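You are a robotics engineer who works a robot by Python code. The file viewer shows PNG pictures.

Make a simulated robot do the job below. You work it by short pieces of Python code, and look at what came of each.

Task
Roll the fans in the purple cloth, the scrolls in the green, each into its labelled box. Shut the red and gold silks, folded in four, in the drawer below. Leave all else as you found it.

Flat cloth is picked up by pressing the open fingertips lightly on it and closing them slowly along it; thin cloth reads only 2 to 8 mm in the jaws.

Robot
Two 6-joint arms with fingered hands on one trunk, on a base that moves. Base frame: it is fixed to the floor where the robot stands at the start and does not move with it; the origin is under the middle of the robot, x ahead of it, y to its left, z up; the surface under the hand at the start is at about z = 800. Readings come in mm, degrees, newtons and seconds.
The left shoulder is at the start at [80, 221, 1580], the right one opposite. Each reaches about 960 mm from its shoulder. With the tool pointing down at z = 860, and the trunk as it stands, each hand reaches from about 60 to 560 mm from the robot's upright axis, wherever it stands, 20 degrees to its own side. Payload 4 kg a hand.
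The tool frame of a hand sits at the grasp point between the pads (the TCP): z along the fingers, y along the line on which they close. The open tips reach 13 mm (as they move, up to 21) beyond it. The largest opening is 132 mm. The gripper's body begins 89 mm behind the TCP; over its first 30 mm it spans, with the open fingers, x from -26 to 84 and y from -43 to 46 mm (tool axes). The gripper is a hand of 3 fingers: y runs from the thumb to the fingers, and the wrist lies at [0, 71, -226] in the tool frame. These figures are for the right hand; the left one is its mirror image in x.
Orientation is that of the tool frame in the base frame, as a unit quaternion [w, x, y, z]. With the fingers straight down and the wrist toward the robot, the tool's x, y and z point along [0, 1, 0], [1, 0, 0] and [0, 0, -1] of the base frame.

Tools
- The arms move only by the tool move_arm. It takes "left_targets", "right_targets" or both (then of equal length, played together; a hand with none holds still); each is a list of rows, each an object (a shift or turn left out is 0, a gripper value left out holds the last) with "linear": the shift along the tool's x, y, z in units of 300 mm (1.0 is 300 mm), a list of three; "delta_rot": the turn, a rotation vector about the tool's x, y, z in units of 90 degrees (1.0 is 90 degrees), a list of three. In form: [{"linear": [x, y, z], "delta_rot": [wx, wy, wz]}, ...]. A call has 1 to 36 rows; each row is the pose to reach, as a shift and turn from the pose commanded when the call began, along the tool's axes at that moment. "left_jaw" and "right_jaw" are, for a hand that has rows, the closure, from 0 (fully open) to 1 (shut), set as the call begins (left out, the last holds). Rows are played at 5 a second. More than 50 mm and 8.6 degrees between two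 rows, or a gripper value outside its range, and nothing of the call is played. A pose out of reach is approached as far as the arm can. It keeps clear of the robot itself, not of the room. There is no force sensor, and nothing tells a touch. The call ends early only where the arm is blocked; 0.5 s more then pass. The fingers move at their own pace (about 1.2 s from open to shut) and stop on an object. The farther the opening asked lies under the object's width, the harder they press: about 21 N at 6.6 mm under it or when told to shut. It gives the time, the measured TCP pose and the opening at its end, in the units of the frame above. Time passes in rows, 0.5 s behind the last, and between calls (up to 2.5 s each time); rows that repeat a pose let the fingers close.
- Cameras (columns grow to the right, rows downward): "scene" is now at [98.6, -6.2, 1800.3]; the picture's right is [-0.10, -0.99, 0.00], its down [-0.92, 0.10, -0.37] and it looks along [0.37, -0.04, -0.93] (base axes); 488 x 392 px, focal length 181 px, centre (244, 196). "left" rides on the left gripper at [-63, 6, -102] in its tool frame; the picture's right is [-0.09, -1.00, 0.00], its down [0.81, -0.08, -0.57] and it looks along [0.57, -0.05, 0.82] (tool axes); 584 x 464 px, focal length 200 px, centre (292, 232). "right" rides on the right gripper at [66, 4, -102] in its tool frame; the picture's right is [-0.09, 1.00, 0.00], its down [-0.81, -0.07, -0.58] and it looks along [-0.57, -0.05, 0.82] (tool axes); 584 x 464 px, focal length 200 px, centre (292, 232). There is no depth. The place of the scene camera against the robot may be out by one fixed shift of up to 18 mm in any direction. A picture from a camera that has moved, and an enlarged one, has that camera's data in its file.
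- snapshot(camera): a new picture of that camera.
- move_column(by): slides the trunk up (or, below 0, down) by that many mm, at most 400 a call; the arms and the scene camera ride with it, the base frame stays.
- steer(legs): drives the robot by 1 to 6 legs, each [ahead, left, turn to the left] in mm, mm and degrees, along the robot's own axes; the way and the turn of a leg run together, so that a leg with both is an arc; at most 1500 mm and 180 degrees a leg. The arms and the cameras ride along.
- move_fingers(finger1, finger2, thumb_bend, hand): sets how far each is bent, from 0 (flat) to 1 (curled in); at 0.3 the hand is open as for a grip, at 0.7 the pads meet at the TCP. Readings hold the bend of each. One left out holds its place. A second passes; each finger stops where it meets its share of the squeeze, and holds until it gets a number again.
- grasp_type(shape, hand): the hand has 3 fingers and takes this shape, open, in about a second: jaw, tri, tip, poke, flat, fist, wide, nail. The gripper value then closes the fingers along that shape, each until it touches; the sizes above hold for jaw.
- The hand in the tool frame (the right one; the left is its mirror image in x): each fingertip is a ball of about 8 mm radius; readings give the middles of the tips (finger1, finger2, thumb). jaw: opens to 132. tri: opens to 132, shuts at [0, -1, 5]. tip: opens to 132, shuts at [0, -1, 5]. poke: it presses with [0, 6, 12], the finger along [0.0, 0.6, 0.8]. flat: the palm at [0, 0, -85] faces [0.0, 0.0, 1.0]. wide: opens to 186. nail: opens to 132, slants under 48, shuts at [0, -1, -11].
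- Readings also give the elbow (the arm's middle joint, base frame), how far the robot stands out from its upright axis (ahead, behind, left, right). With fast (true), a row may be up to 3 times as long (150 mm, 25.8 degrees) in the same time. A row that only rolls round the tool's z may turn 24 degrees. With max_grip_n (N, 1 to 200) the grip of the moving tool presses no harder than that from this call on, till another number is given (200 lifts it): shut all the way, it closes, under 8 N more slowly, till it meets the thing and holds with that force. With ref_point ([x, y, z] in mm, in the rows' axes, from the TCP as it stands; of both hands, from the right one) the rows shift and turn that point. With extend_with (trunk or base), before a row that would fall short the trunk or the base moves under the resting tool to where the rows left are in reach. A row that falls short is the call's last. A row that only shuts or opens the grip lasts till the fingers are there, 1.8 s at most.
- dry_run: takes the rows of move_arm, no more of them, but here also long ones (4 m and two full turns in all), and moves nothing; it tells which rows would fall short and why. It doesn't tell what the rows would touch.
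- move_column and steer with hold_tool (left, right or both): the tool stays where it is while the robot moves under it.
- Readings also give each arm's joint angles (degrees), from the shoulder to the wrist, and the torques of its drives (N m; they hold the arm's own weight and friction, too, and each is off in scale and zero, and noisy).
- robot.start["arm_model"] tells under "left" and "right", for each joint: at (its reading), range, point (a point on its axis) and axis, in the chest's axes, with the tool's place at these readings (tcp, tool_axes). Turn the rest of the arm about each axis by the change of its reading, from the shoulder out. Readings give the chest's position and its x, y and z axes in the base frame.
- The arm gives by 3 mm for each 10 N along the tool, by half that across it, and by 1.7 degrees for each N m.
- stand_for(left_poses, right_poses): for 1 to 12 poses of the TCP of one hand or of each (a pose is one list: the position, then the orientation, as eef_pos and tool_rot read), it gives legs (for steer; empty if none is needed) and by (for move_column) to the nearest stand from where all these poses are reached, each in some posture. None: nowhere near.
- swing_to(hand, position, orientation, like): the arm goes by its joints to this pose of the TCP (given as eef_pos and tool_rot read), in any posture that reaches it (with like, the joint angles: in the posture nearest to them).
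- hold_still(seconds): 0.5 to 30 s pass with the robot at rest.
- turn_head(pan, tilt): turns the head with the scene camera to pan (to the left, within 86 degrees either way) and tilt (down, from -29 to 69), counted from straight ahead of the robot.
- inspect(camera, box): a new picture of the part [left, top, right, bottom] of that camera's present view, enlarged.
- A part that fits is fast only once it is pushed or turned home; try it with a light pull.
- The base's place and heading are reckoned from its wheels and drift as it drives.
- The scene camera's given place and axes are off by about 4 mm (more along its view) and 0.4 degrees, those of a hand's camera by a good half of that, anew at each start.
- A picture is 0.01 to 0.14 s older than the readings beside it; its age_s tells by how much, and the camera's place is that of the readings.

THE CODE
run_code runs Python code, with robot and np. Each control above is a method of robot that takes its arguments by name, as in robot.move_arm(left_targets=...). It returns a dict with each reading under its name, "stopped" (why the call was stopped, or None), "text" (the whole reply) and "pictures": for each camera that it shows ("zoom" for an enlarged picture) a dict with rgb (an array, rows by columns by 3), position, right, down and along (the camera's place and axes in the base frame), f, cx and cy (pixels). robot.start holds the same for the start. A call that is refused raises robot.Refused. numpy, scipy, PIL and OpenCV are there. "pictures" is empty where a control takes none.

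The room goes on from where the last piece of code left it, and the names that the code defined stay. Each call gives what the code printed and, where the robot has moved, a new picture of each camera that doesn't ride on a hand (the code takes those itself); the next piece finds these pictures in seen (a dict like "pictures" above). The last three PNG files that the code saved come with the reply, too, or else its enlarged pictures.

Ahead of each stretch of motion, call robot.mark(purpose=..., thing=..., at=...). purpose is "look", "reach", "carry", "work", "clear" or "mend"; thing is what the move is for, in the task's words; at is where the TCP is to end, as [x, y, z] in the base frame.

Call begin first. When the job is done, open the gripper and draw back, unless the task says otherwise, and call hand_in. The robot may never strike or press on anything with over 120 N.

Request:
begin()

```text
The code runs in /workdir/runs/start0.
time: 0.0
left_eef_pos: [420.5, 253.4, 849.1]
left_tool_rot: [-0.001, 0.707, 0.707, -0.001]
left_finger_gap: 131.9
left_shape: jaw
left_bend: [0.3, 0.3, 0.3]
left_fingertips: [[-11.7, 74.0, 4.6], [12.7, 74.1, 5.2], [0.7, -75.0, 4.0]]
left_joint angles: [4.5, 8.9, 0.0, 63.5, -3.1, -112.2, -4.7]
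left_joint torques: [0.08, 11.13, 0.64, 5.53, 0.05, -0.59, -0.06]
left_elbow: [175.0, 228.0, 1216.0]
right_eef_pos: [544.8, -152.9, 923.0]
right_tool_rot: [0.0, 0.708, 0.706, 0.0]
right_finger_gap: 131.9
right_shape: jaw
right_bend: [0.3, 0.3, 0.3]
right_fingertips: [[11.8, 74.2, 4.4], [-11.8, 73.7, 4.5], [-0.4, -74.8, 4.0]]
right_joint angles: [-7.2, 28.9, 0.0, 47.0, 5.2, -115.5, 7.9]
right_joint torques: [-1.51, 17.69, -0.47, 5.87, 0.02, -0.53, -0.06]
right_elbow: [293.0, -194.0, 1270.0]
trunk travel left (down, up): [-833.0, 7.0]
robot x, y, heading: [1.4, -3.0, 0.0]
stands out: [670.0, 290.0, 300.0, 300.0]
chest position: [4.2, 0.4, 1580.3]
chest axes: [[1.0, 0.0, -0.0026], [0.0, 1.0, -0.0003], [0.0026, 0.0003, 1.0]]
head pan, tilt: [-6.0, 67.9]
at 0 s; pictures: scene
```

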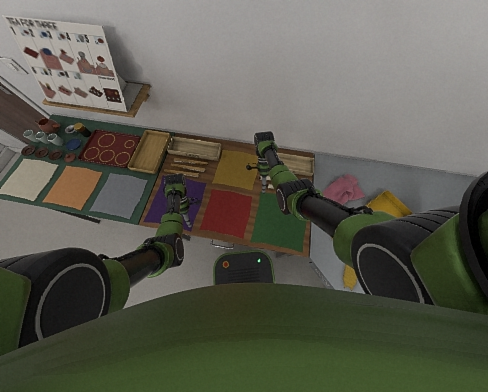

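```python
print(robot.start.keys())
print(robot.start['arm_model'])
p=robot.start['pictures']['scene']
print({k:v for k,v in p.items() if k!='rgb'})
from PIL import Image
def sv(p,name,s=1):
    im=Image.fromarray(p['rgb'] if isinstance(p,dict) else p)
    if s!=1: im=im.resize((int(im.width*s),int(im.height*s)),Image.LANCZOS)
    im.save(name)
r=robot.inspect(camera='scene',box=[120,110,330,280])
print(r['text']); z=r['pictures']['zoom']; print(z['rgb'].shape); sv(z,'z0.png')
L0=robot.snapshot(camera='left')['pictures']['left']; R0=robot.snapshot(camera='right')['pictures']['right']
sv(L0,'l.png',2); sv(R0,'r.png',2)
```

```text
dict_keys(['stopped', 'text', 'time', 'left_eef_pos', 'left_tool_rot', 'left_finger_gap', 'left_shape', 'left_bend', 'left_fingertips', 'left_joint angles', 'left_joint torques', 'left_elbow', 'right_eef_pos', 'right_tool_rot', 'right_finger_gap', 'right_shape', 'right_bend', 'right_fingertips', 'right_joint angles', 'right_joint torques', 'right_elbow', 'trunk travel left (down, up)', 'robot x, y, heading', 'stands out', 'chest position', 'chest axes', 'head pan, tilt', 'pictures', 'arm_model'])
{'left': {'at': [4.53, 8.89, 0.0, 63.5, -3.13, -112.19, -4.66], 'range': [[-107.0, 107.0], [-66.0, 124.0], [0.0, 0.0], [2.0, 147.0], [-164.0, 164.0], [-115.0, 115.0], [-172.0, 172.0]], 'point': [[75.6, 220.4, 104.0], [75.8, 220.4, 0.4], [93.5, 221.8, -110.7], [172.0, 228.1, -364.0], [264.7, 235.4, -433.0], [485.8, 253.0, -502.8], [441.1, 253.0, -556.6]], 'axis': [[-0.0026, -0.0003, 1.0], [0.079, -0.9969, 0.0], [0.0, 0.0, 0.0], [0.079, -0.9969, 0.0], [-0.951, -0.0754, 0.3], [0.0626, -0.9967, -0.0522], [0.6397, -0.0001, 0.7687]], 'slides': [False, False, False, False, False, False, False], 'tcp': [416.1, 253.0, -728.7], 'tool_axes': [[-0.0001, 1.0, 0.0002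], [1.0, 0.0001, 0.0041], [0.0041, 0.0002, -1.0]]}, 'right': {'at': [-7.24, 28.89, 0.0, 47.01, 5.17, -115.48, 7.88], 'range': [[-107.0, 107.0], [-66.0, 124.0], [0.0, 0.0], [2.0, 147.0], [-164.0, 164.0], [-115.0, 115.0], [-172.0, 172.0]], 'point': [[75.6, -221.3, 103.9], [75.8, -221.2, 0.3], [130.0, -214.3, -98.1], [289.4, -194.1, -309.1], [385.7, -181.9, -372.3], [609.6, -153.4, -428.4], [564.8, -153.4, -482.2]], 'axis': [[0.0026, 0.0003, -1.0], [0.1261, -0.992, 0.0001], [0.0, 0.0, 0.0], [0.1261, -0.992, 0.0001], [0.9628, 0.1224, -0.241], [0.1041, -0.9907, -0.0873], [-0.6393, 0.0006, -0.769]], 'slides': [False, False, False, False, False, False, False], 'tcp': [539.9, -153.4, -654.3], 'tool_axes': [[0.0013, 1.0, -0.0003], [1.0, -0.0013, 0.0045], [0.0045, -0.0003, -1.0]]}}
{'position': array([  98.6,   -6.2, 1800.3]), 'right': array([-1.041e-01, -9.946e-01,  5.000e-04]), 'down': array([-0.9228,  0.0963, -0.3731]), 'along': array([ 0.3711, -0.0393, -0.9278]), 'f': 180.8, 'cx': 244.0, 'cy': 196.0, 'age_s': 0.048}
2.31 times; it has an f, cx and cy of its own
(392, 488, 3)
at 0 s; pictures: z0.png, l.png, r.png
```

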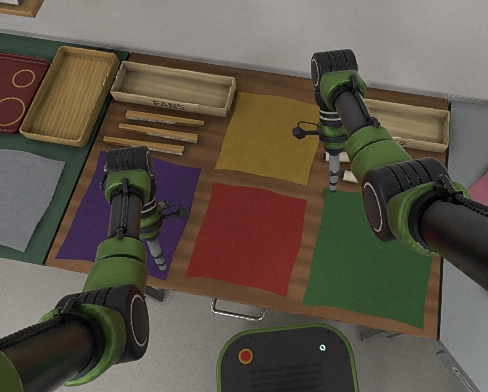

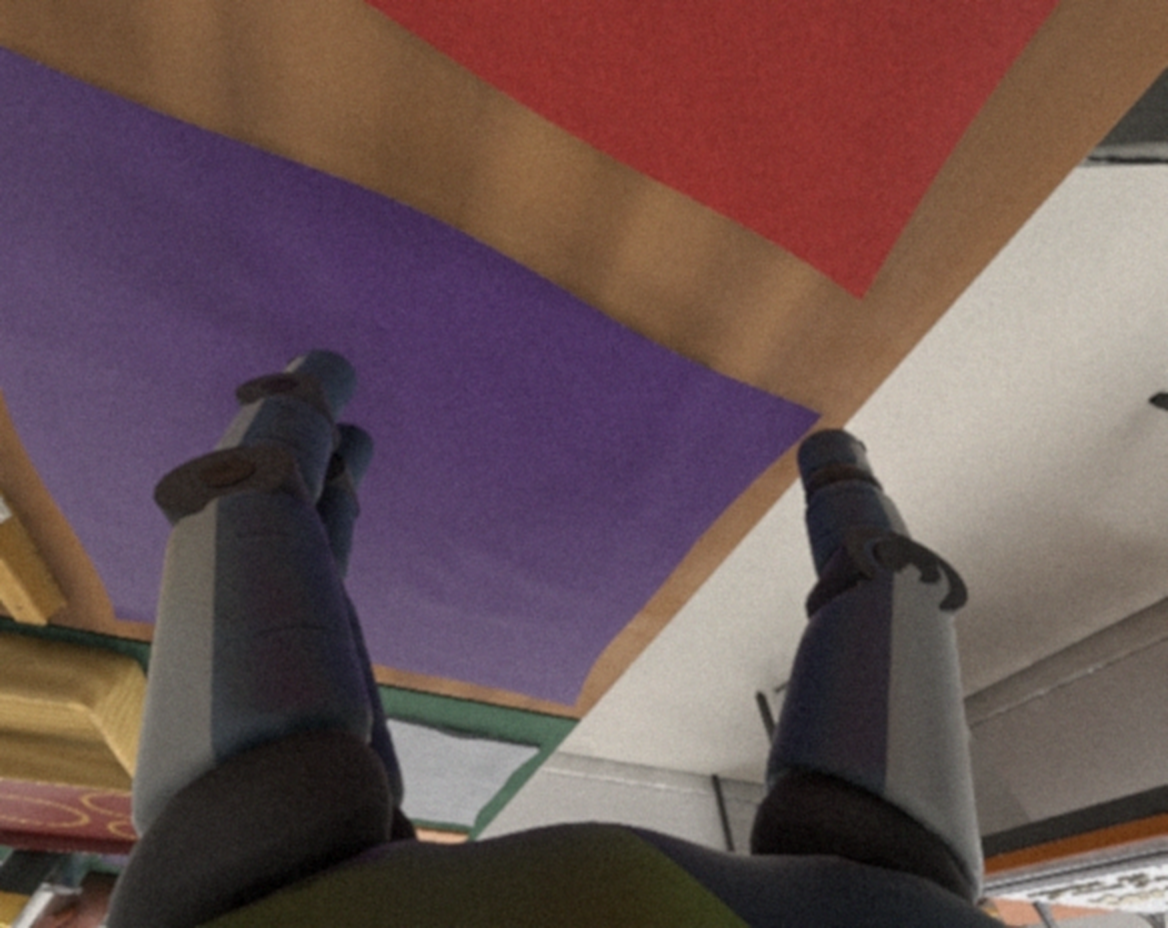

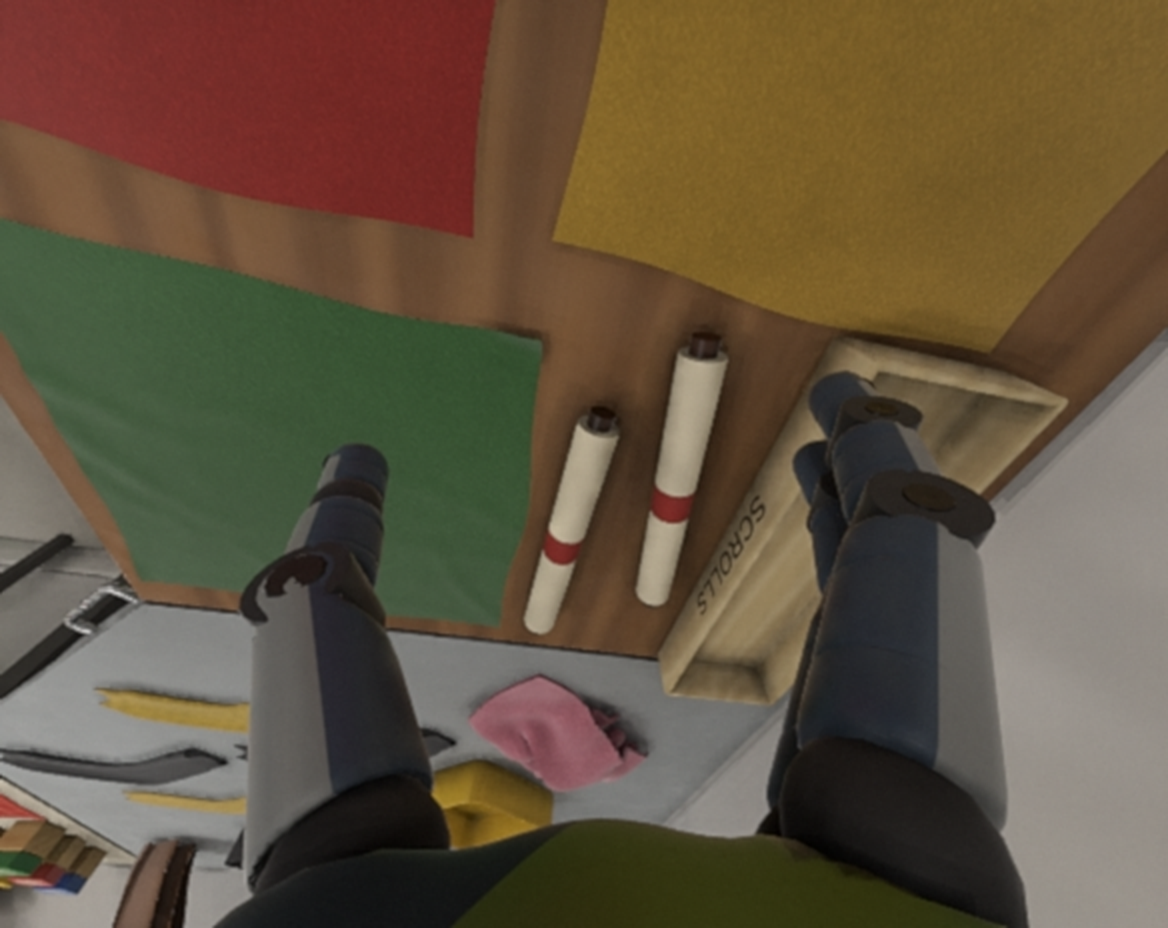

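```python
Z={}
for n,b in dict(a=[135,120,235,200],b=[230,130,330,210],c=[180,190,280,270]).items():
    z=robot.inspect(camera='scene',box=b)['pictures']['zoom']; Z[n]=z; sv(z,f'z{n}.png',2)
    print({k:v for k,v in z.items() if k!='rgb'})
print({k:v for k,v in L0.items() if k!='rgb'});print({k:v for k,v in R0.items() if k!='rgb'})
```

```text
{'position': array([  98.6,   -6.2, 1800.3]), 'right': array([-1.041e-01, -9.946e-01,  5.000e-04]), 'down': array([-0.9228,  0.0963, -0.3731]), 'along': array([ 0.3711, -0.0393, -0.9278]), 'f': 882.1, 'cx': 531.9, 'cy': 371.7, 'age_s': 0.048}
{'position': array([  98.6,   -6.2, 1800.3]), 'right': array([-1.041e-01, -9.946e-01,  5.000e-04]), 'down': array([-0.9228,  0.0963, -0.3731]), 'along': array([ 0.3711, -0.0393, -0.9278]), 'f': 882.1, 'cx': 68.3, 'cy': 322.9, 'age_s': 0.048}
{'position': array([  98.6,   -6.2, 1800.3]), 'right': array([-1.041e-01, -9.946e-01,  5.000e-04]), 'down': array([-0.9228,  0.0963, -0.3731]), 'along': array([ 0.3711, -0.0393, -0.9278]), 'f': 882.1, 'cx': 312.3, 'cy': 30.1, 'age_s': 0.048}
{'position': array([425. , 189.8, 951.4]), 'right': array([-9.959e-01, -9.090e-02,  1.000e-04]), 'down': array([-0.0743,  0.8147,  0.5752]), 'along': array([-0.0523,  0.5728, -0.818 ]), 'f': 200.2, 'cx': 292.0, 'cy': 232.0, 'age_s': 0.043}
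{'position': array([ 549.2,  -87.6, 1024.7]), 'right': array([ 9.955e-01, -9.460e-02,  3.000e-04]), 'down': array([-0.0775, -0.8144,  0.5751]), 'along': array([-0.0542, -0.5725, -0.8181]), 'f': 200.2, 'cx': 292.0, 'cy': 232.0, 'age_s': 0.034}
at 0 s; pictures: za.png, zb.png, zc.png
```

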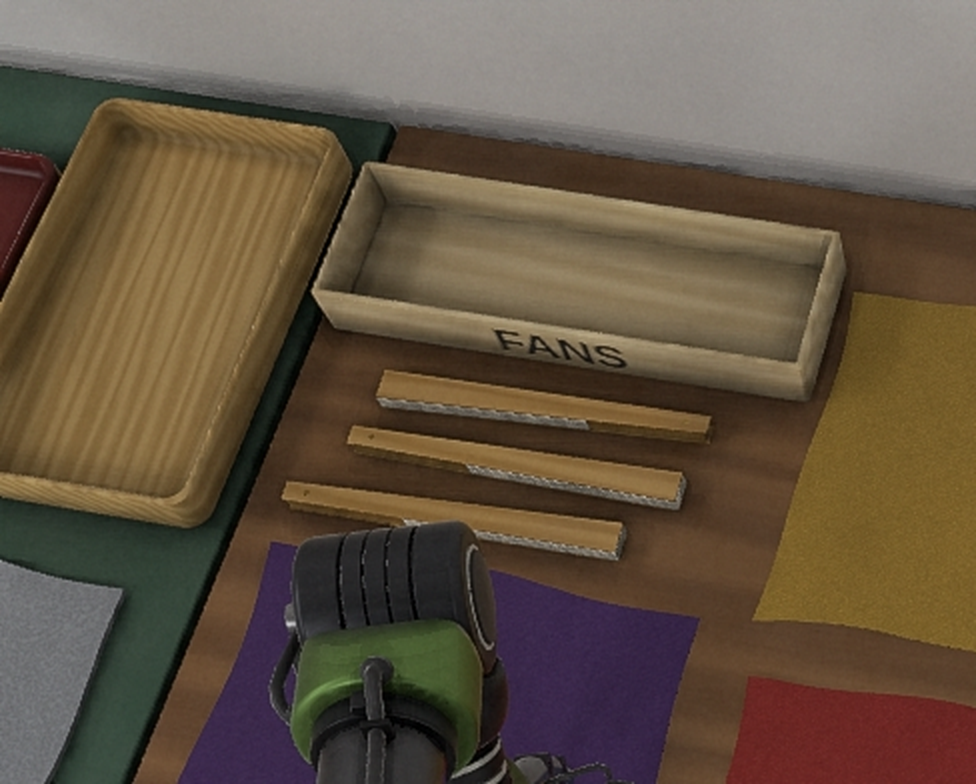

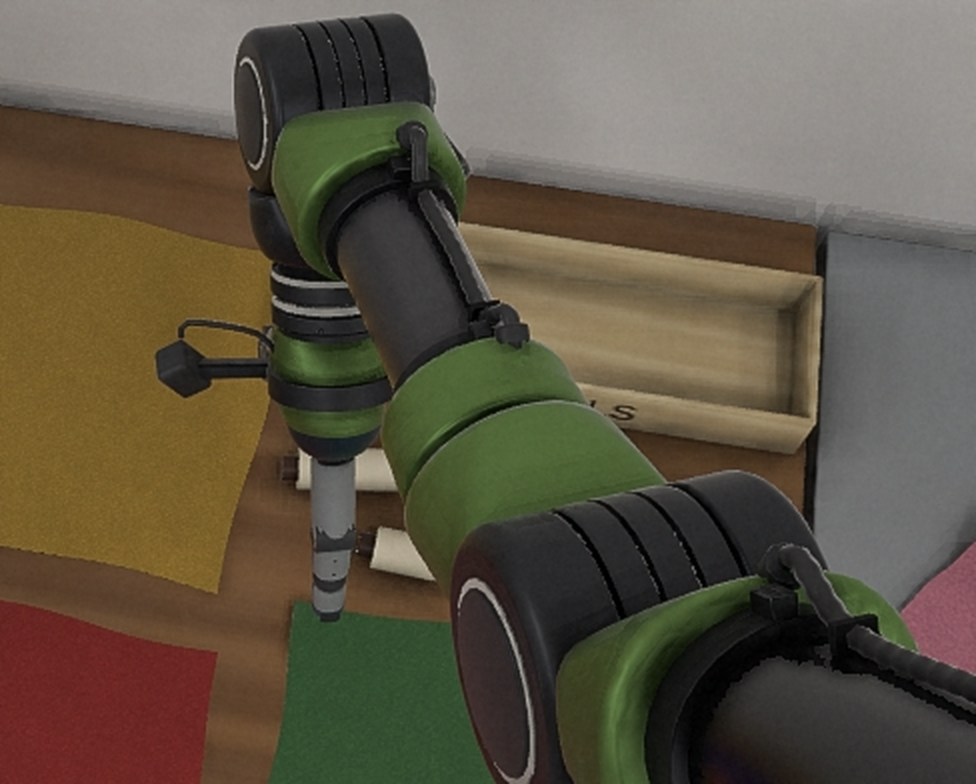

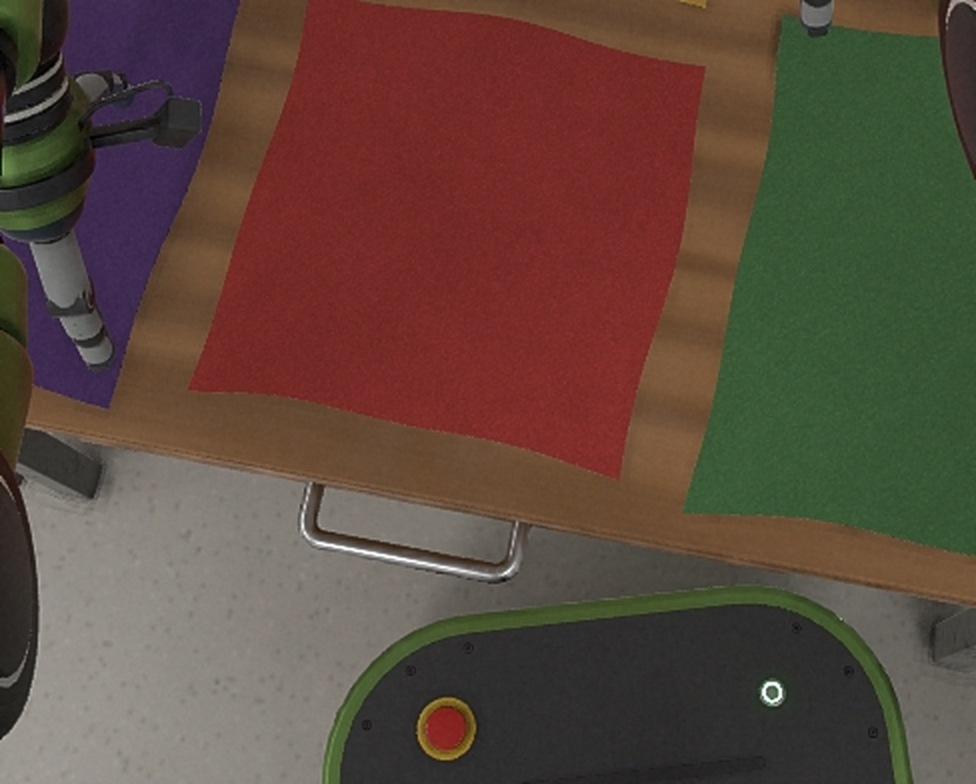

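```python
import cv2
from PIL import ImageDraw
def ray(p,u,v):
    d=np.array(p['along'])+np.array(p['right'])*(u-p['cx'])/p['f']+np.array(p['down'])*(v-p['cy'])/p['f']
    return np.array(p['position'],float),d/np.linalg.norm(d)
def bp(p,u,v,z=800):
    o,d=ray(p,u,v); return o+d*(z-o[2])/d[2]
def proj(p,X):
    X=np.asarray(X,float)-np.array(p['position']); a=X@np.array(p['along'])
    return np.stack([p['cx']+p['f']*(X@np.array(p['right']))/a,p['cy']+p['f']*(X@np.array(p['down']))/a],-1)
def tri(*obs):
    A=np.zeros((3,3));b=np.zeros(3);rs=[]
    for p,u,v in obs:
        o,d=ray(p,u,v);M=np.eye(3)-np.outer(d,d);A+=M;b+=M@o;rs.append((o,M))
    X=np.linalg.solve(A,b); return X.round(1),[round(float(np.linalg.norm(M@(X-o))),1) for o,M in rs]
def ortho(p,xr,yr,z=800,s=1.5,grid=50):
    xs=np.arange(xr[1],xr[0],-1/s); ys=np.arange(yr[1],yr[0],-1/s)
    X,Y=np.meshgrid(xs,ys,indexing='ij'); P=np.stack([X,Y,np.full_like(X,z)],-1)
    uv=proj(p,P).astype(np.float32)
    back=((P-np.array(p['position']))@np.array(p['along']))<1
    uv[back]=-10
    im=cv2.remap(np.ascontiguousarray(p['rgb']),uv[...,0]-.5,uv[...,1]-.5,cv2.INTER_CUBIC)
    im=Image.fromarray(im); d=ImageDraw.Draw(im,'RGBA')
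    if grid:
        for x in range(int(np.ceil(xr[0]/grid))*grid,int(xr[1])+1,grid):
            d.line([(0,(xr[1]-x)*s),(im.width,(xr[1]-x)*s)],fill=(255,255,255,60)); d.text((2,(xr[1]-x)*s),str(x),fill=(0,255,255,255))
        for y in range(int(np.ceil(yr[0]/grid))*grid,int(yr[1])+1,grid):
            d.line([((yr[1]-y)*s,0),((yr[1]-y)*s,im.height)],fill=(255,255,255,60)); d.text(((yr[1]-y)*s+2,2),str(y),fill=(0,255,255,255))
    return im
z0=robot.inspect(camera='scene',box=[130,120,330,270])['pictures']['zoom']
ortho(z0,(200,900),(-500,600),s=1.2).save('o.png')
ortho(R0,(250,900),(-500,150),s=1.4).save('o2.png')
ortho(L0,(200,700),(0,600),s=1.4).save('o3.png')
za,zb,zc=Z['a'],Z['b'],Z['c']
print('red FR',tri((zc,706/2,66/2),(R0,473/2,237/2)))
print('gold NR',tri((zb,218/2,593/2),(R0,553/2,241/2)))
print('green FL',tri((zc,780/2,17/2),(R0,543/2,341/2)))
print('red NL',tri((zc,189/2,389/2),(L0,863/2,297/2)))
print('purple NR',tri((zc,109/2,408/2),(L0,821/2,415/2)))
```

```text
red FR (array([ 491.8, -101.3,  794.7]), [3.3, 3.3])
gold NR (array([ 531.3, -106.6,  793.7]), [3.6, 3.6])
green FL (array([ 518.3, -151.8,  802.9]), [5.5, 5.5])
red NL (array([323.6, 215.9, 802.1]), [2.2, 2.2])
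purple NR (array([317.5, 262.4, 800.5]), [1.3, 1.3])
at 0 s; pictures: o.png, o2.png, o3.png
```

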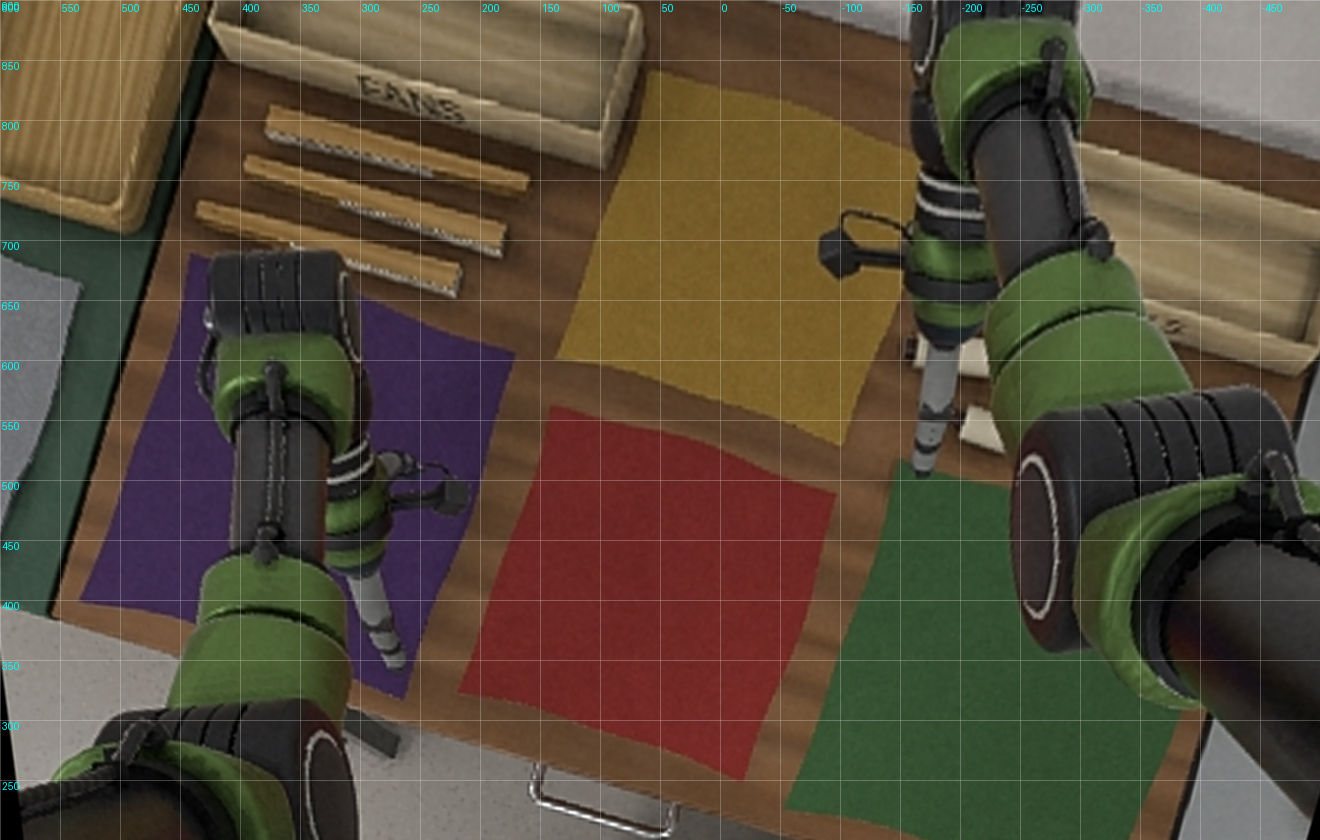

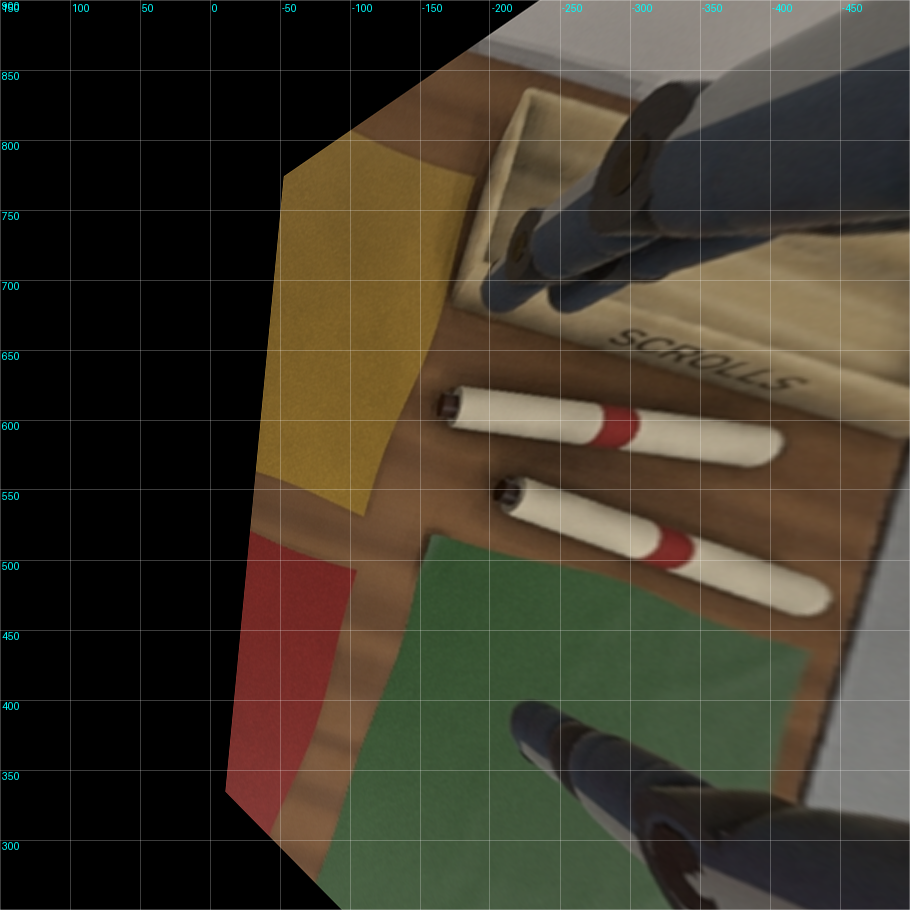

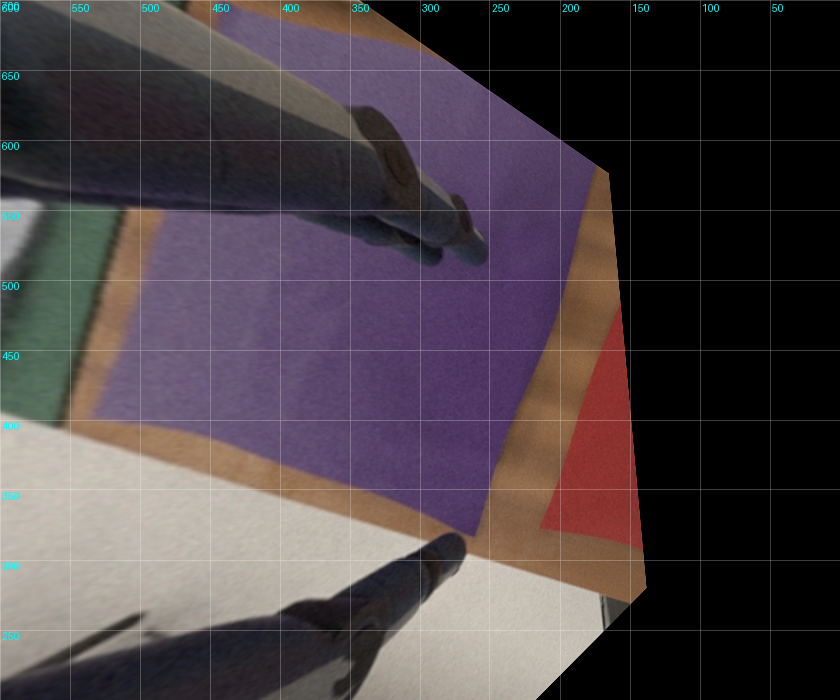

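```python
from scipy.spatial.transform import Rotation as Rot
from scipy.optimize import least_squares
zz=robot.inspect(camera='scene',box=[120,110,330,280])['pictures']['zoom']
e1=bp(zz,49,264);e2=bp(zz,437,337); print(e1,e2,np.degrees(np.arctan2(e1[0]-e2[0],e1[1]-e2[1])))
a=bp(L0,580/2,717/2);b=bp(L0,1168/2,68/2);print(a,b,np.degrees(np.arctan2(a[0]-b[0],a[1]-b[1])))
TH=np.radians(-15.7)
def Rz(a): return Rot.from_euler('z',a).as_matrix()
def toT(P): return (np.asarray(P,float)@Rz(TH)).round(1)
def toB(P): return np.asarray(P,float)@Rz(TH).T
print('edge',toT(e1),toT(e2),toT(a),toT(b))
# box heights from vertical edges
def vh(p,top,bot):
    B=bp(p,*bot); o,d=ray(p,*top); t=((B-o)[:2]@d[:2])/(d[:2]@d[:2]); return toT(B),toT(o+t*d)
print('fanbox NL',vh(za,(313/2,290/2),(335/2,329/2)))
print('fanbox NR',vh(za,(809/2,368/2),(807/2,400/2)))
print('scrollbox NR',vh(zb,(818/2,423/2),(797/2,451/2)))
for h in (845,850):
    print(h,[toT(bp(za,u/2,v/2,h)) for u,v in [(313,290),(809,368),(841,231),(366,162)]])
print('fan1',vh(za,(620/2,543/2),(619/2,559/2)),vh(za,(282/2,497/2),(289/2,508/2)))
for n,pts in dict(f1=[(285,481),(282,497),(621,522),(616,545)],f2=[(351,426),(347,441),(683,472),(679,495)],f3=[(384,370),(378,395),(712,416),(709,430)]).items():
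    print(n,[toT(bp(za,u/2,v/2,816)) for u,v in pts])
def orthoT(p,ur,vr,z=800,s=1.5,grid=50):
    q=dict(p)
    for k in('position','right','down','along'): q[k]=np.array(p[k])@Rz(TH)
    return ortho(q,ur,vr,z,s,grid)
orthoT(zz,(150,900),(-400,700),s=1.2).save('o.png')
z=robot.inspect(camera='scene',box=[160,148,220,196])['pictures']['zoom'];sv(z,'f.png',2)
sv(robot.snapshot(camera='scene')['pictures']['scene'],'s.png',2.5)
```

```text
[387.75624308 546.93336761 800.        ] [ 124.04301575 -351.70547051  800.        ] 16.35477594781001
[395.25669878 552.35061784 800.        ] [268.72581043 149.89251226 800.        ] 17.452896321769654
edge [225.3 631.5 800. ] [ 214.6 -305.   800. ] [231.  638.7 800. ] [218.1 217.  800. ]
fanbox NL (array([707.1, 623.8, 800. ]), array([708.3, 622.5, 841.7]))
fanbox NR (array([706.3, 297.5, 800. ]), array([708.8, 291.9, 835. ]))
scrollbox NR (array([ 697.1, -305.5,  800. ]), array([ 696.9, -305.7,  836.8]))
845 [array([706.2, 620.5, 845. ]), array([702.4, 289.1, 845. ]), array([810.2, 291.9, 845. ]), array([811.5, 619. , 845. ])]
850 [array([703. , 617.3, 850. ]), array([699.2, 287.7, 850. ]), array([806.5, 290.5, 850. ]), array([807.7, 615.9, 850. ])]
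fan1 (array([570.2, 389.3, 800. ]), array([573.2, 385.3, 817.1])) (array([570.1, 608.9, 800. ]), array([570.8, 608.3, 813. ]))
f1 [array([580.9, 608.5, 816. ]), array([569.4, 606.5, 816. ]), array([588.4, 389. , 816. ]), array([571.9, 387.8, 816. ])]
f2 [array([627.3, 579.9, 816. ]), array([616.1, 578.9, 816. ]), array([630.4, 359.4, 816. ]), array([613.6, 357.7, 816. ])]
f3 [array([672. , 572.1, 816. ]), array([652.9, 570. , 816. ]), array([674.2, 351.2, 816. ]), array([663.6, 350.5, 816. ])]
at 0 s; pictures: o.png, f.png, s.png
```

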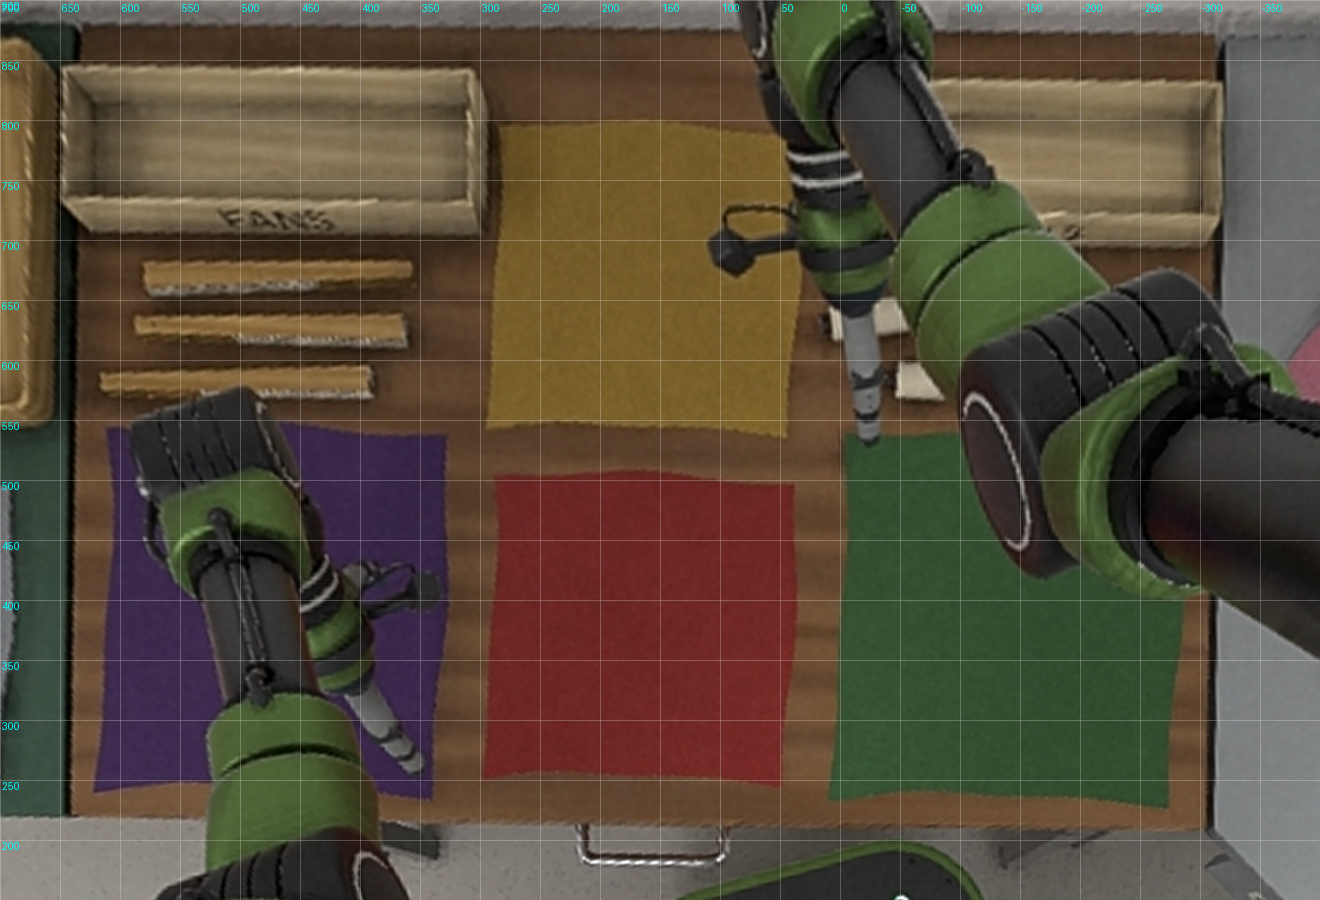

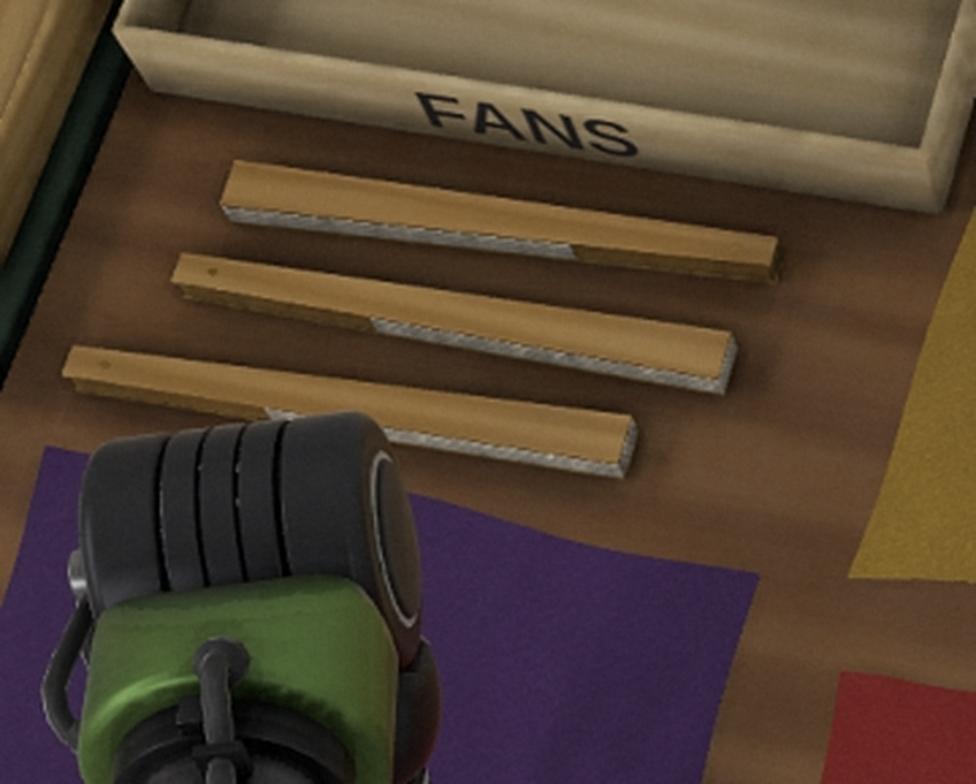

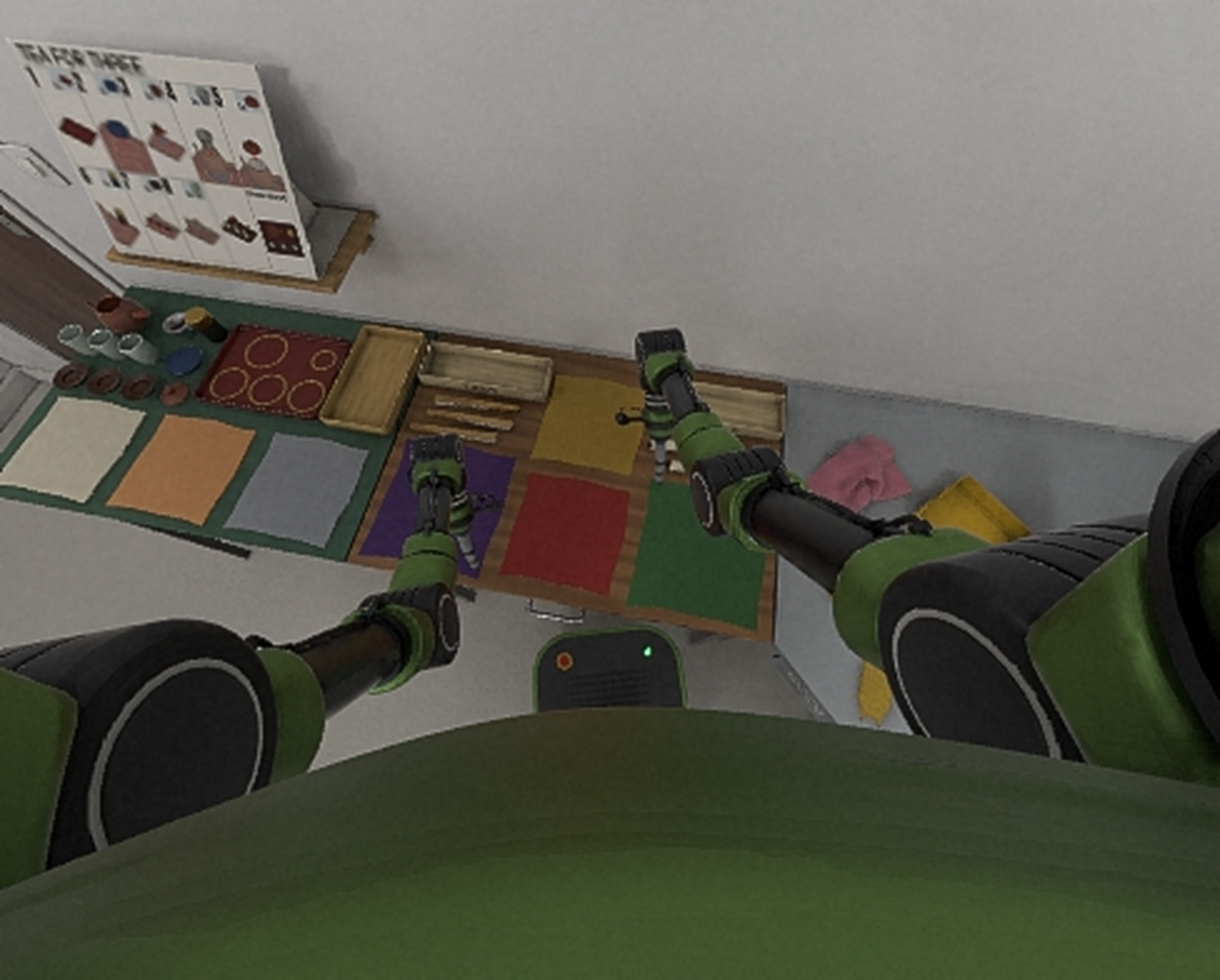

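```python
TH=np.radians(-16.4)
print('foot L',toT(bp(zc,95/2,497/2,0)),toT(bp(zc,100/2,462/2,40)),'foot R',toT(bp(zc,935/2,660/2,0)))
print('base front',bp(zc,600/2,600/2,300),bp(zc,600/2,600/2,200))
AM=robot.start['arm_model']
IDX=[0,1,3,4,5,6]
def fk(h,q,allp=False):
    m=AM[h];R=np.eye(3);t=np.zeros(3);pts=[]
    for i in range(7):
        p=np.array(m['point'][i]);pts.append(R@p+t)
        if i==2: continue
        a=np.array(m['axis'][i]);a=a/np.linalg.norm(a)
        Ri=Rot.from_rotvec(a*np.radians(q[i]-m['at'][i])).as_matrix()
        t=R@(p-Ri@p)+t;R=R@Ri
    P=R@np.array(m['tcp'])+t;Rt=R@np.array(m['tool_axes']).T
    return (P,Rt,pts) if allp else (P,Rt)
def ik(h,P,Rt,q0):
    m=AM[h];lo=np.array([m['range'][i][0] for i in IDX]);hi=np.array([m['range'][i][1] for i in IDX])
    def full(x):
        q=np.zeros(7);q[IDX]=x;return q
    def f(x):
        p,r=fk(h,full(x));return np.r_[p-P,Rot.from_matrix(r@Rt.T).as_rotvec()*300]
    s=least_squares(f,np.clip(np.array(q0)[IDX],lo+.01,hi-.01),bounds=(lo,hi),max_nfev=60)
    return full(s.x).round(0),round(float(np.linalg.norm(s.fun)),1)
RD=np.array([[0,1,0],[1,0,0],[0,0,-1.]]).T
def ori(yaw=0,pitch=0,roll=0):
    # in table frame: yaw about z first, then pitch (+: fingers point away from robot), roll (+: fingers point left)
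    return Rot.from_euler('x',roll,degrees=True).as_matrix()@Rot.from_euler('y',-pitch,degrees=True).as_matrix()@Rz(np.radians(yaw))@RD
import time
for cz in (1580,1450,1350):
  for yaw,pit in ((0,0),(0,15),(0,30),(0,-20),(-90,0),(90,0),(-160,0),(160,0)):
    row=[]
    for u in (200,300,450,600,720):
        q,e=ik('left',np.array([u,80,815-cz]),ori(yaw,pit),AM['left']['at'] if abs(yaw)<10 else [0,10,0,60,np.sign(-yaw)*-30,-60,0])
        row.append(f"{e:5.0f}:{q[4]:4.0f},{q[5]:4.0f},{q[6]:4.0f}")
    print(cz,yaw,pit,' | '.join(row))
```

```text
foot L [249.6 587.7   0. ] [279.6 580.1  40. ] foot R [ 247.8 -256.6    0. ]
base front [228.47436938  -0.39150071 300.        ] [ 2.37130929e+02 -4.34485784e-03  2.00000000e+02]
1580 0 0     0:  23,-101,  33 |     0:  17,-104,  24 |     0:  11, -94,  15 |    78:   9, -85,  10 |   153:   7, -82,   9
1580 0 15     0:  18, -85,  42 |     0:  13, -92,  29 |     0:   8, -91,  18 |    38:   7, -73,  12 |   114:   5, -71,   9
1580 0 30     0:  10, -69,  59 |     0:   7, -75,  37 |     0:   4, -78,  22 |     6:   3, -58,  14 |    82:   3, -58,  11
1580 0 -20     0:  27,-115,  27 |     0:  20,-113,  19 |    53:  14,-101,  12 |   137:  11, -99,  10 |   211:   9, -95,   9
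1580 -90 0     0: -19,-103, -28 |     0: -28, -97, -43 |     0: -34, -86, -51 |    52: -39, -68, -48 |   124: -41, -63, -51
1580 90 0     0:  46, -51,  93 |     0:  44, -62,  87 |     0:  44, -65,  82 |    30:  51, -54,  65 |   107:  50, -51,  65
1580 -160 0     0: -43, -71, -72 |     0: -44, -57, -92 |     0: -41, -46,-108 |     5: -60, -28, -91 |    80: -58, -24, -97
1580 160 0     0: 136,  40,  74 |     0: 158,  29,  33 |    13:   7, -28, 172 |     1:  57,  -4, 119 |    74:  31, -10, 143
1450 0 0    18:  26,-115,  44 |    46:  20,-115,  33 |    46:  13,-115,  21 |    12:   9,-100,  12 |    92:   7, -95,  10
1450 0 15     0:  19,-105,  49 |     0:  14,-113,  34 |     0:   9,-115,  22 |     0:   6,-105,  15 |    48:   5, -84,  11
1450 0 30     0:   9, -89,  62 |     0:   6, -96,  40 |     0:   4,-101,  24 |     0:   3, -96,  17 |     9:   3, -71,  12
1450 0 -20    85:  36,-115,  47 |   111:  28,-115,  34 |    15:  14,-112,  13 |    75:  12,-113,  12 |   154:  10,-108,  10
1450 -90 0    28: -22,-115, -39 |     7: -31,-115, -55 |     0: -36,-108, -66 |     0: -37, -92, -64 |    58: -38, -75, -58
1450 90 0     0:  38, -65, 108 |     0:  39, -78, 102 |     0:  40, -84,  99 |     0:  41, -79,  90 |    38:  45, -62,  75
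1450 -160 0     0: -40, -87, -86 |     0: -38, -74,-107 |     0: -32, -65,-125 |     0: -29, -57,-130 |     6: -41, -34,-115
1450 160 0    70:  13, -36, 172 |    48:  10, -44, 172 |    22:   7, -50, 172 |     1:   5, -47, 172 |     0:  19, -17, 155
1350 0 0    66:  29,-115,  56 |   103:  22,-115,  42 |   121:  16,-115,  27 |    27:   9,-115,  14 |    56:   8,-106,  11
1350 0 15    16:  20,-115,  56 |    48:  15,-115,  40 |    67:  10,-115,  26 |    35:   7,-115,  17 |    10:   5, -96,  12
1350 0 30     0:   9,-105,  65 |     0:   7,-113,  42 |     9:   4,-115,  25 |     0:   3,-113,  18 |     0:   2,-100,  14
1350 0 -20   129:  43,-115,  64 |   171:  36,-115,  51 |    80:  15,-115,  16 |    44:  12,-115,  13 |   120:  11,-115,  11
1350 -90 0    77: -26,-115, -50 |    60: -34,-115, -66 |    27: -39,-115, -77 |     0: -39,-108, -76 |    20: -38, -85, -64
1350 90 0     0:  35, -78, 118 |     0:  38, -91, 113 |     0:  40, -97, 109 |     0:  40, -92, 102 |     0:  41, -75,  86
1350 -160 0     0: -40, -99, -96 |     0: -36, -87,-117 |     0: -29, -80,-134 |     0: -26, -72,-139 |     0: -26, -59,-137
1350 160 0    73:  13, -49, 172 |    54:  10, -60, 172 |    28:   7, -67, 172 |     7:   6, -64, 172 |     0:   7, -53, 169
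at 0 s; pictures: none, as the robot has not moved
```

```python
z=robot.inspect(camera='left',box=[280,120,470,300])['pictures']['zoom'];sv(z,'a.png',2)
z=robot.inspect(camera='right',box=[220,90,400,320])['pictures']['zoom'];sv(z,'b.png',2)
z=robot.inspect(camera='left',box=[60,160,260,420])['pictures']['zoom'];sv(z,'c.png',1.5)
for cz in (1540,1500,1450):
  for yaw,pit in ((0,0),(0,10),(-180,0),(-180,15),(-180,30),(-180,-30),(-180,-50)):
    row=[]
    for u in (220,320,450,540,660,750):
        q,e=ik('left',np.array([u,110,815-cz]),ori(yaw,pit),AM['left']['at'] if abs(yaw)<10 else [-20,10,0,60,-30,-50,-130])
        row.append(f"{e:4.0f}:{q[4]:4.0f},{q[5]:4.0f},{q[6]:4.0f}")
    print(cz,yaw,pit,' | '.join(row))
```

```text
1540 0 0    0:  18,-110,  28 |    0:  14,-113,  20 |    0:   9,-109,  14 |   16:   8, -91,   9 |   90:   6, -88,   8 |  149:   5, -85,   7
1540 0 10    0:  16,-100,  32 |    0:  11,-105,  22 |    0:   8,-104,  15 |    0:   6, -94,  11 |   62:   5, -81,   8 |  122:   5, -78,   7
1540 -180 0    0: -43, -52,-101 |    0: -31, -42,-129 |    0: -20, -39,-148 |    0: -17, -36,-154 |    4: -31, -15,-141 |   65: -27, -14,-146
1540 -180 15    0: -61, -68, -71 |    0: -63, -39, -94 |    0: -49, -26,-119 |    0: -43, -22,-129 |    0: -61, -13,-112 |   45:-111,  -9, -62
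1540 -180 30    0: -65, -91, -54 |    0: -88, -53, -64 |    0:-100, -28, -68 |    0:-106, -20, -66 |    0:-134, -20, -38 |   42:-152, -23, -22
1540 -180 -30    0:  -5, -66,-149 |    0:  -4, -67,-158 |    0:  -3, -63,-164 |    2:  -3, -43,-166 |   76:  -3, -40,-168 |  136:  -3, -37,-169
1540 -180 -50    0:   4, -80,-159 |    0:   3, -79,-164 |   11:   2, -59,-169 |   62:   2, -57,-170 |  136:   1, -54,-171 |  194:   1, -50,-171
1500 0 0    4:  19,-115,  30 |   21:  14,-115,  23 |    9:  10,-115,  15 |    0:   8,-104,  11 |   70:   6, -93,   8 |  130:   6, -89,   7
1500 0 10    0:  16,-106,  33 |    0:  12,-111,  24 |    0:   8,-111,  16 |    0:   7,-105,  13 |   41:   5, -85,   9 |  102:   5, -82,   7
1500 -180 0    0: -40, -57,-106 |    0: -28, -47,-134 |    0: -18, -46,-152 |    0: -15, -43,-157 |    0: -15, -32,-158 |   42: -22, -17,-151
1500 -180 15    0: -59, -71, -76 |    0: -57, -42,-102 |    0: -40, -31,-129 |    0: -33, -28,-140 |    0: -33, -21,-141 |   19: -91,  -9, -82
1500 -180 30    0: -65, -94, -59 |    0: -83, -53, -72 |    0: -86, -27, -83 |    0: -84, -20, -89 |    0:-100, -14, -74 |   13:-148, -22, -25
1500 -180 -30    0:  -5, -72,-149 |    0:  -4, -74,-159 |    0:  -3, -71,-165 |    0:  -2, -62,-167 |   56:  -3, -45,-168 |  116:  -3, -41,-169
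1500 -180 -50    0:   4, -87,-158 |    0:   3, -86,-164 |    0:   2, -74,-168 |   42:   2, -62,-170 |  117:   1, -58,-171 |  176:   1, -54,-171
1450 0 0   32:  21,-115,  36 |   55:  15,-115,  26 |   51:  11,-115,  17 |   11:   8,-115,  13 |   47:   6, -98,   9 |  109:   6, -94,   7
1450 0 10    0:  17,-113,  36 |   17:  12,-115,  26 |   21:   9,-115,  18 |    0:   7,-115,  14 |   17:   5, -91,   9 |   80:   4, -87,   8
1450 -180 0    0: -37, -62,-111 |    0: -25, -54,-138 |    0: -16, -54,-155 |    0: -13, -52,-160 |    0: -11, -43,-162 |   15: -17, -22,-156
1450 -180 15    0: -57, -75, -83 |    0: -51, -47,-111 |    0: -33, -38,-138 |    0: -26, -36,-148 |    0: -23, -30,-152 |    0: -32, -18,-142
1450 -180 30    0: -66, -97, -66 |    0: -78, -55, -81 |    0: -71, -29,-101 |    0: -62, -22,-112 |    0: -61, -16,-115 |    0: -96, -12, -80
1450 -180 -30    0:  -5, -80,-150 |    0:  -3, -82,-159 |    0:  -2, -80,-165 |    0:  -2, -73,-167 |   33:  -2, -50,-169 |   95:  -2, -46,-169
1450 -180 -50    0:   4, -95,-158 |    0:   3, -95,-163 |    0:   2, -88,-168 |   18:   2, -68,-170 |   95:   1, -64,-171 |  156:   1, -59,-171
at 0 s; pictures: a.png, b.png, c.png
```

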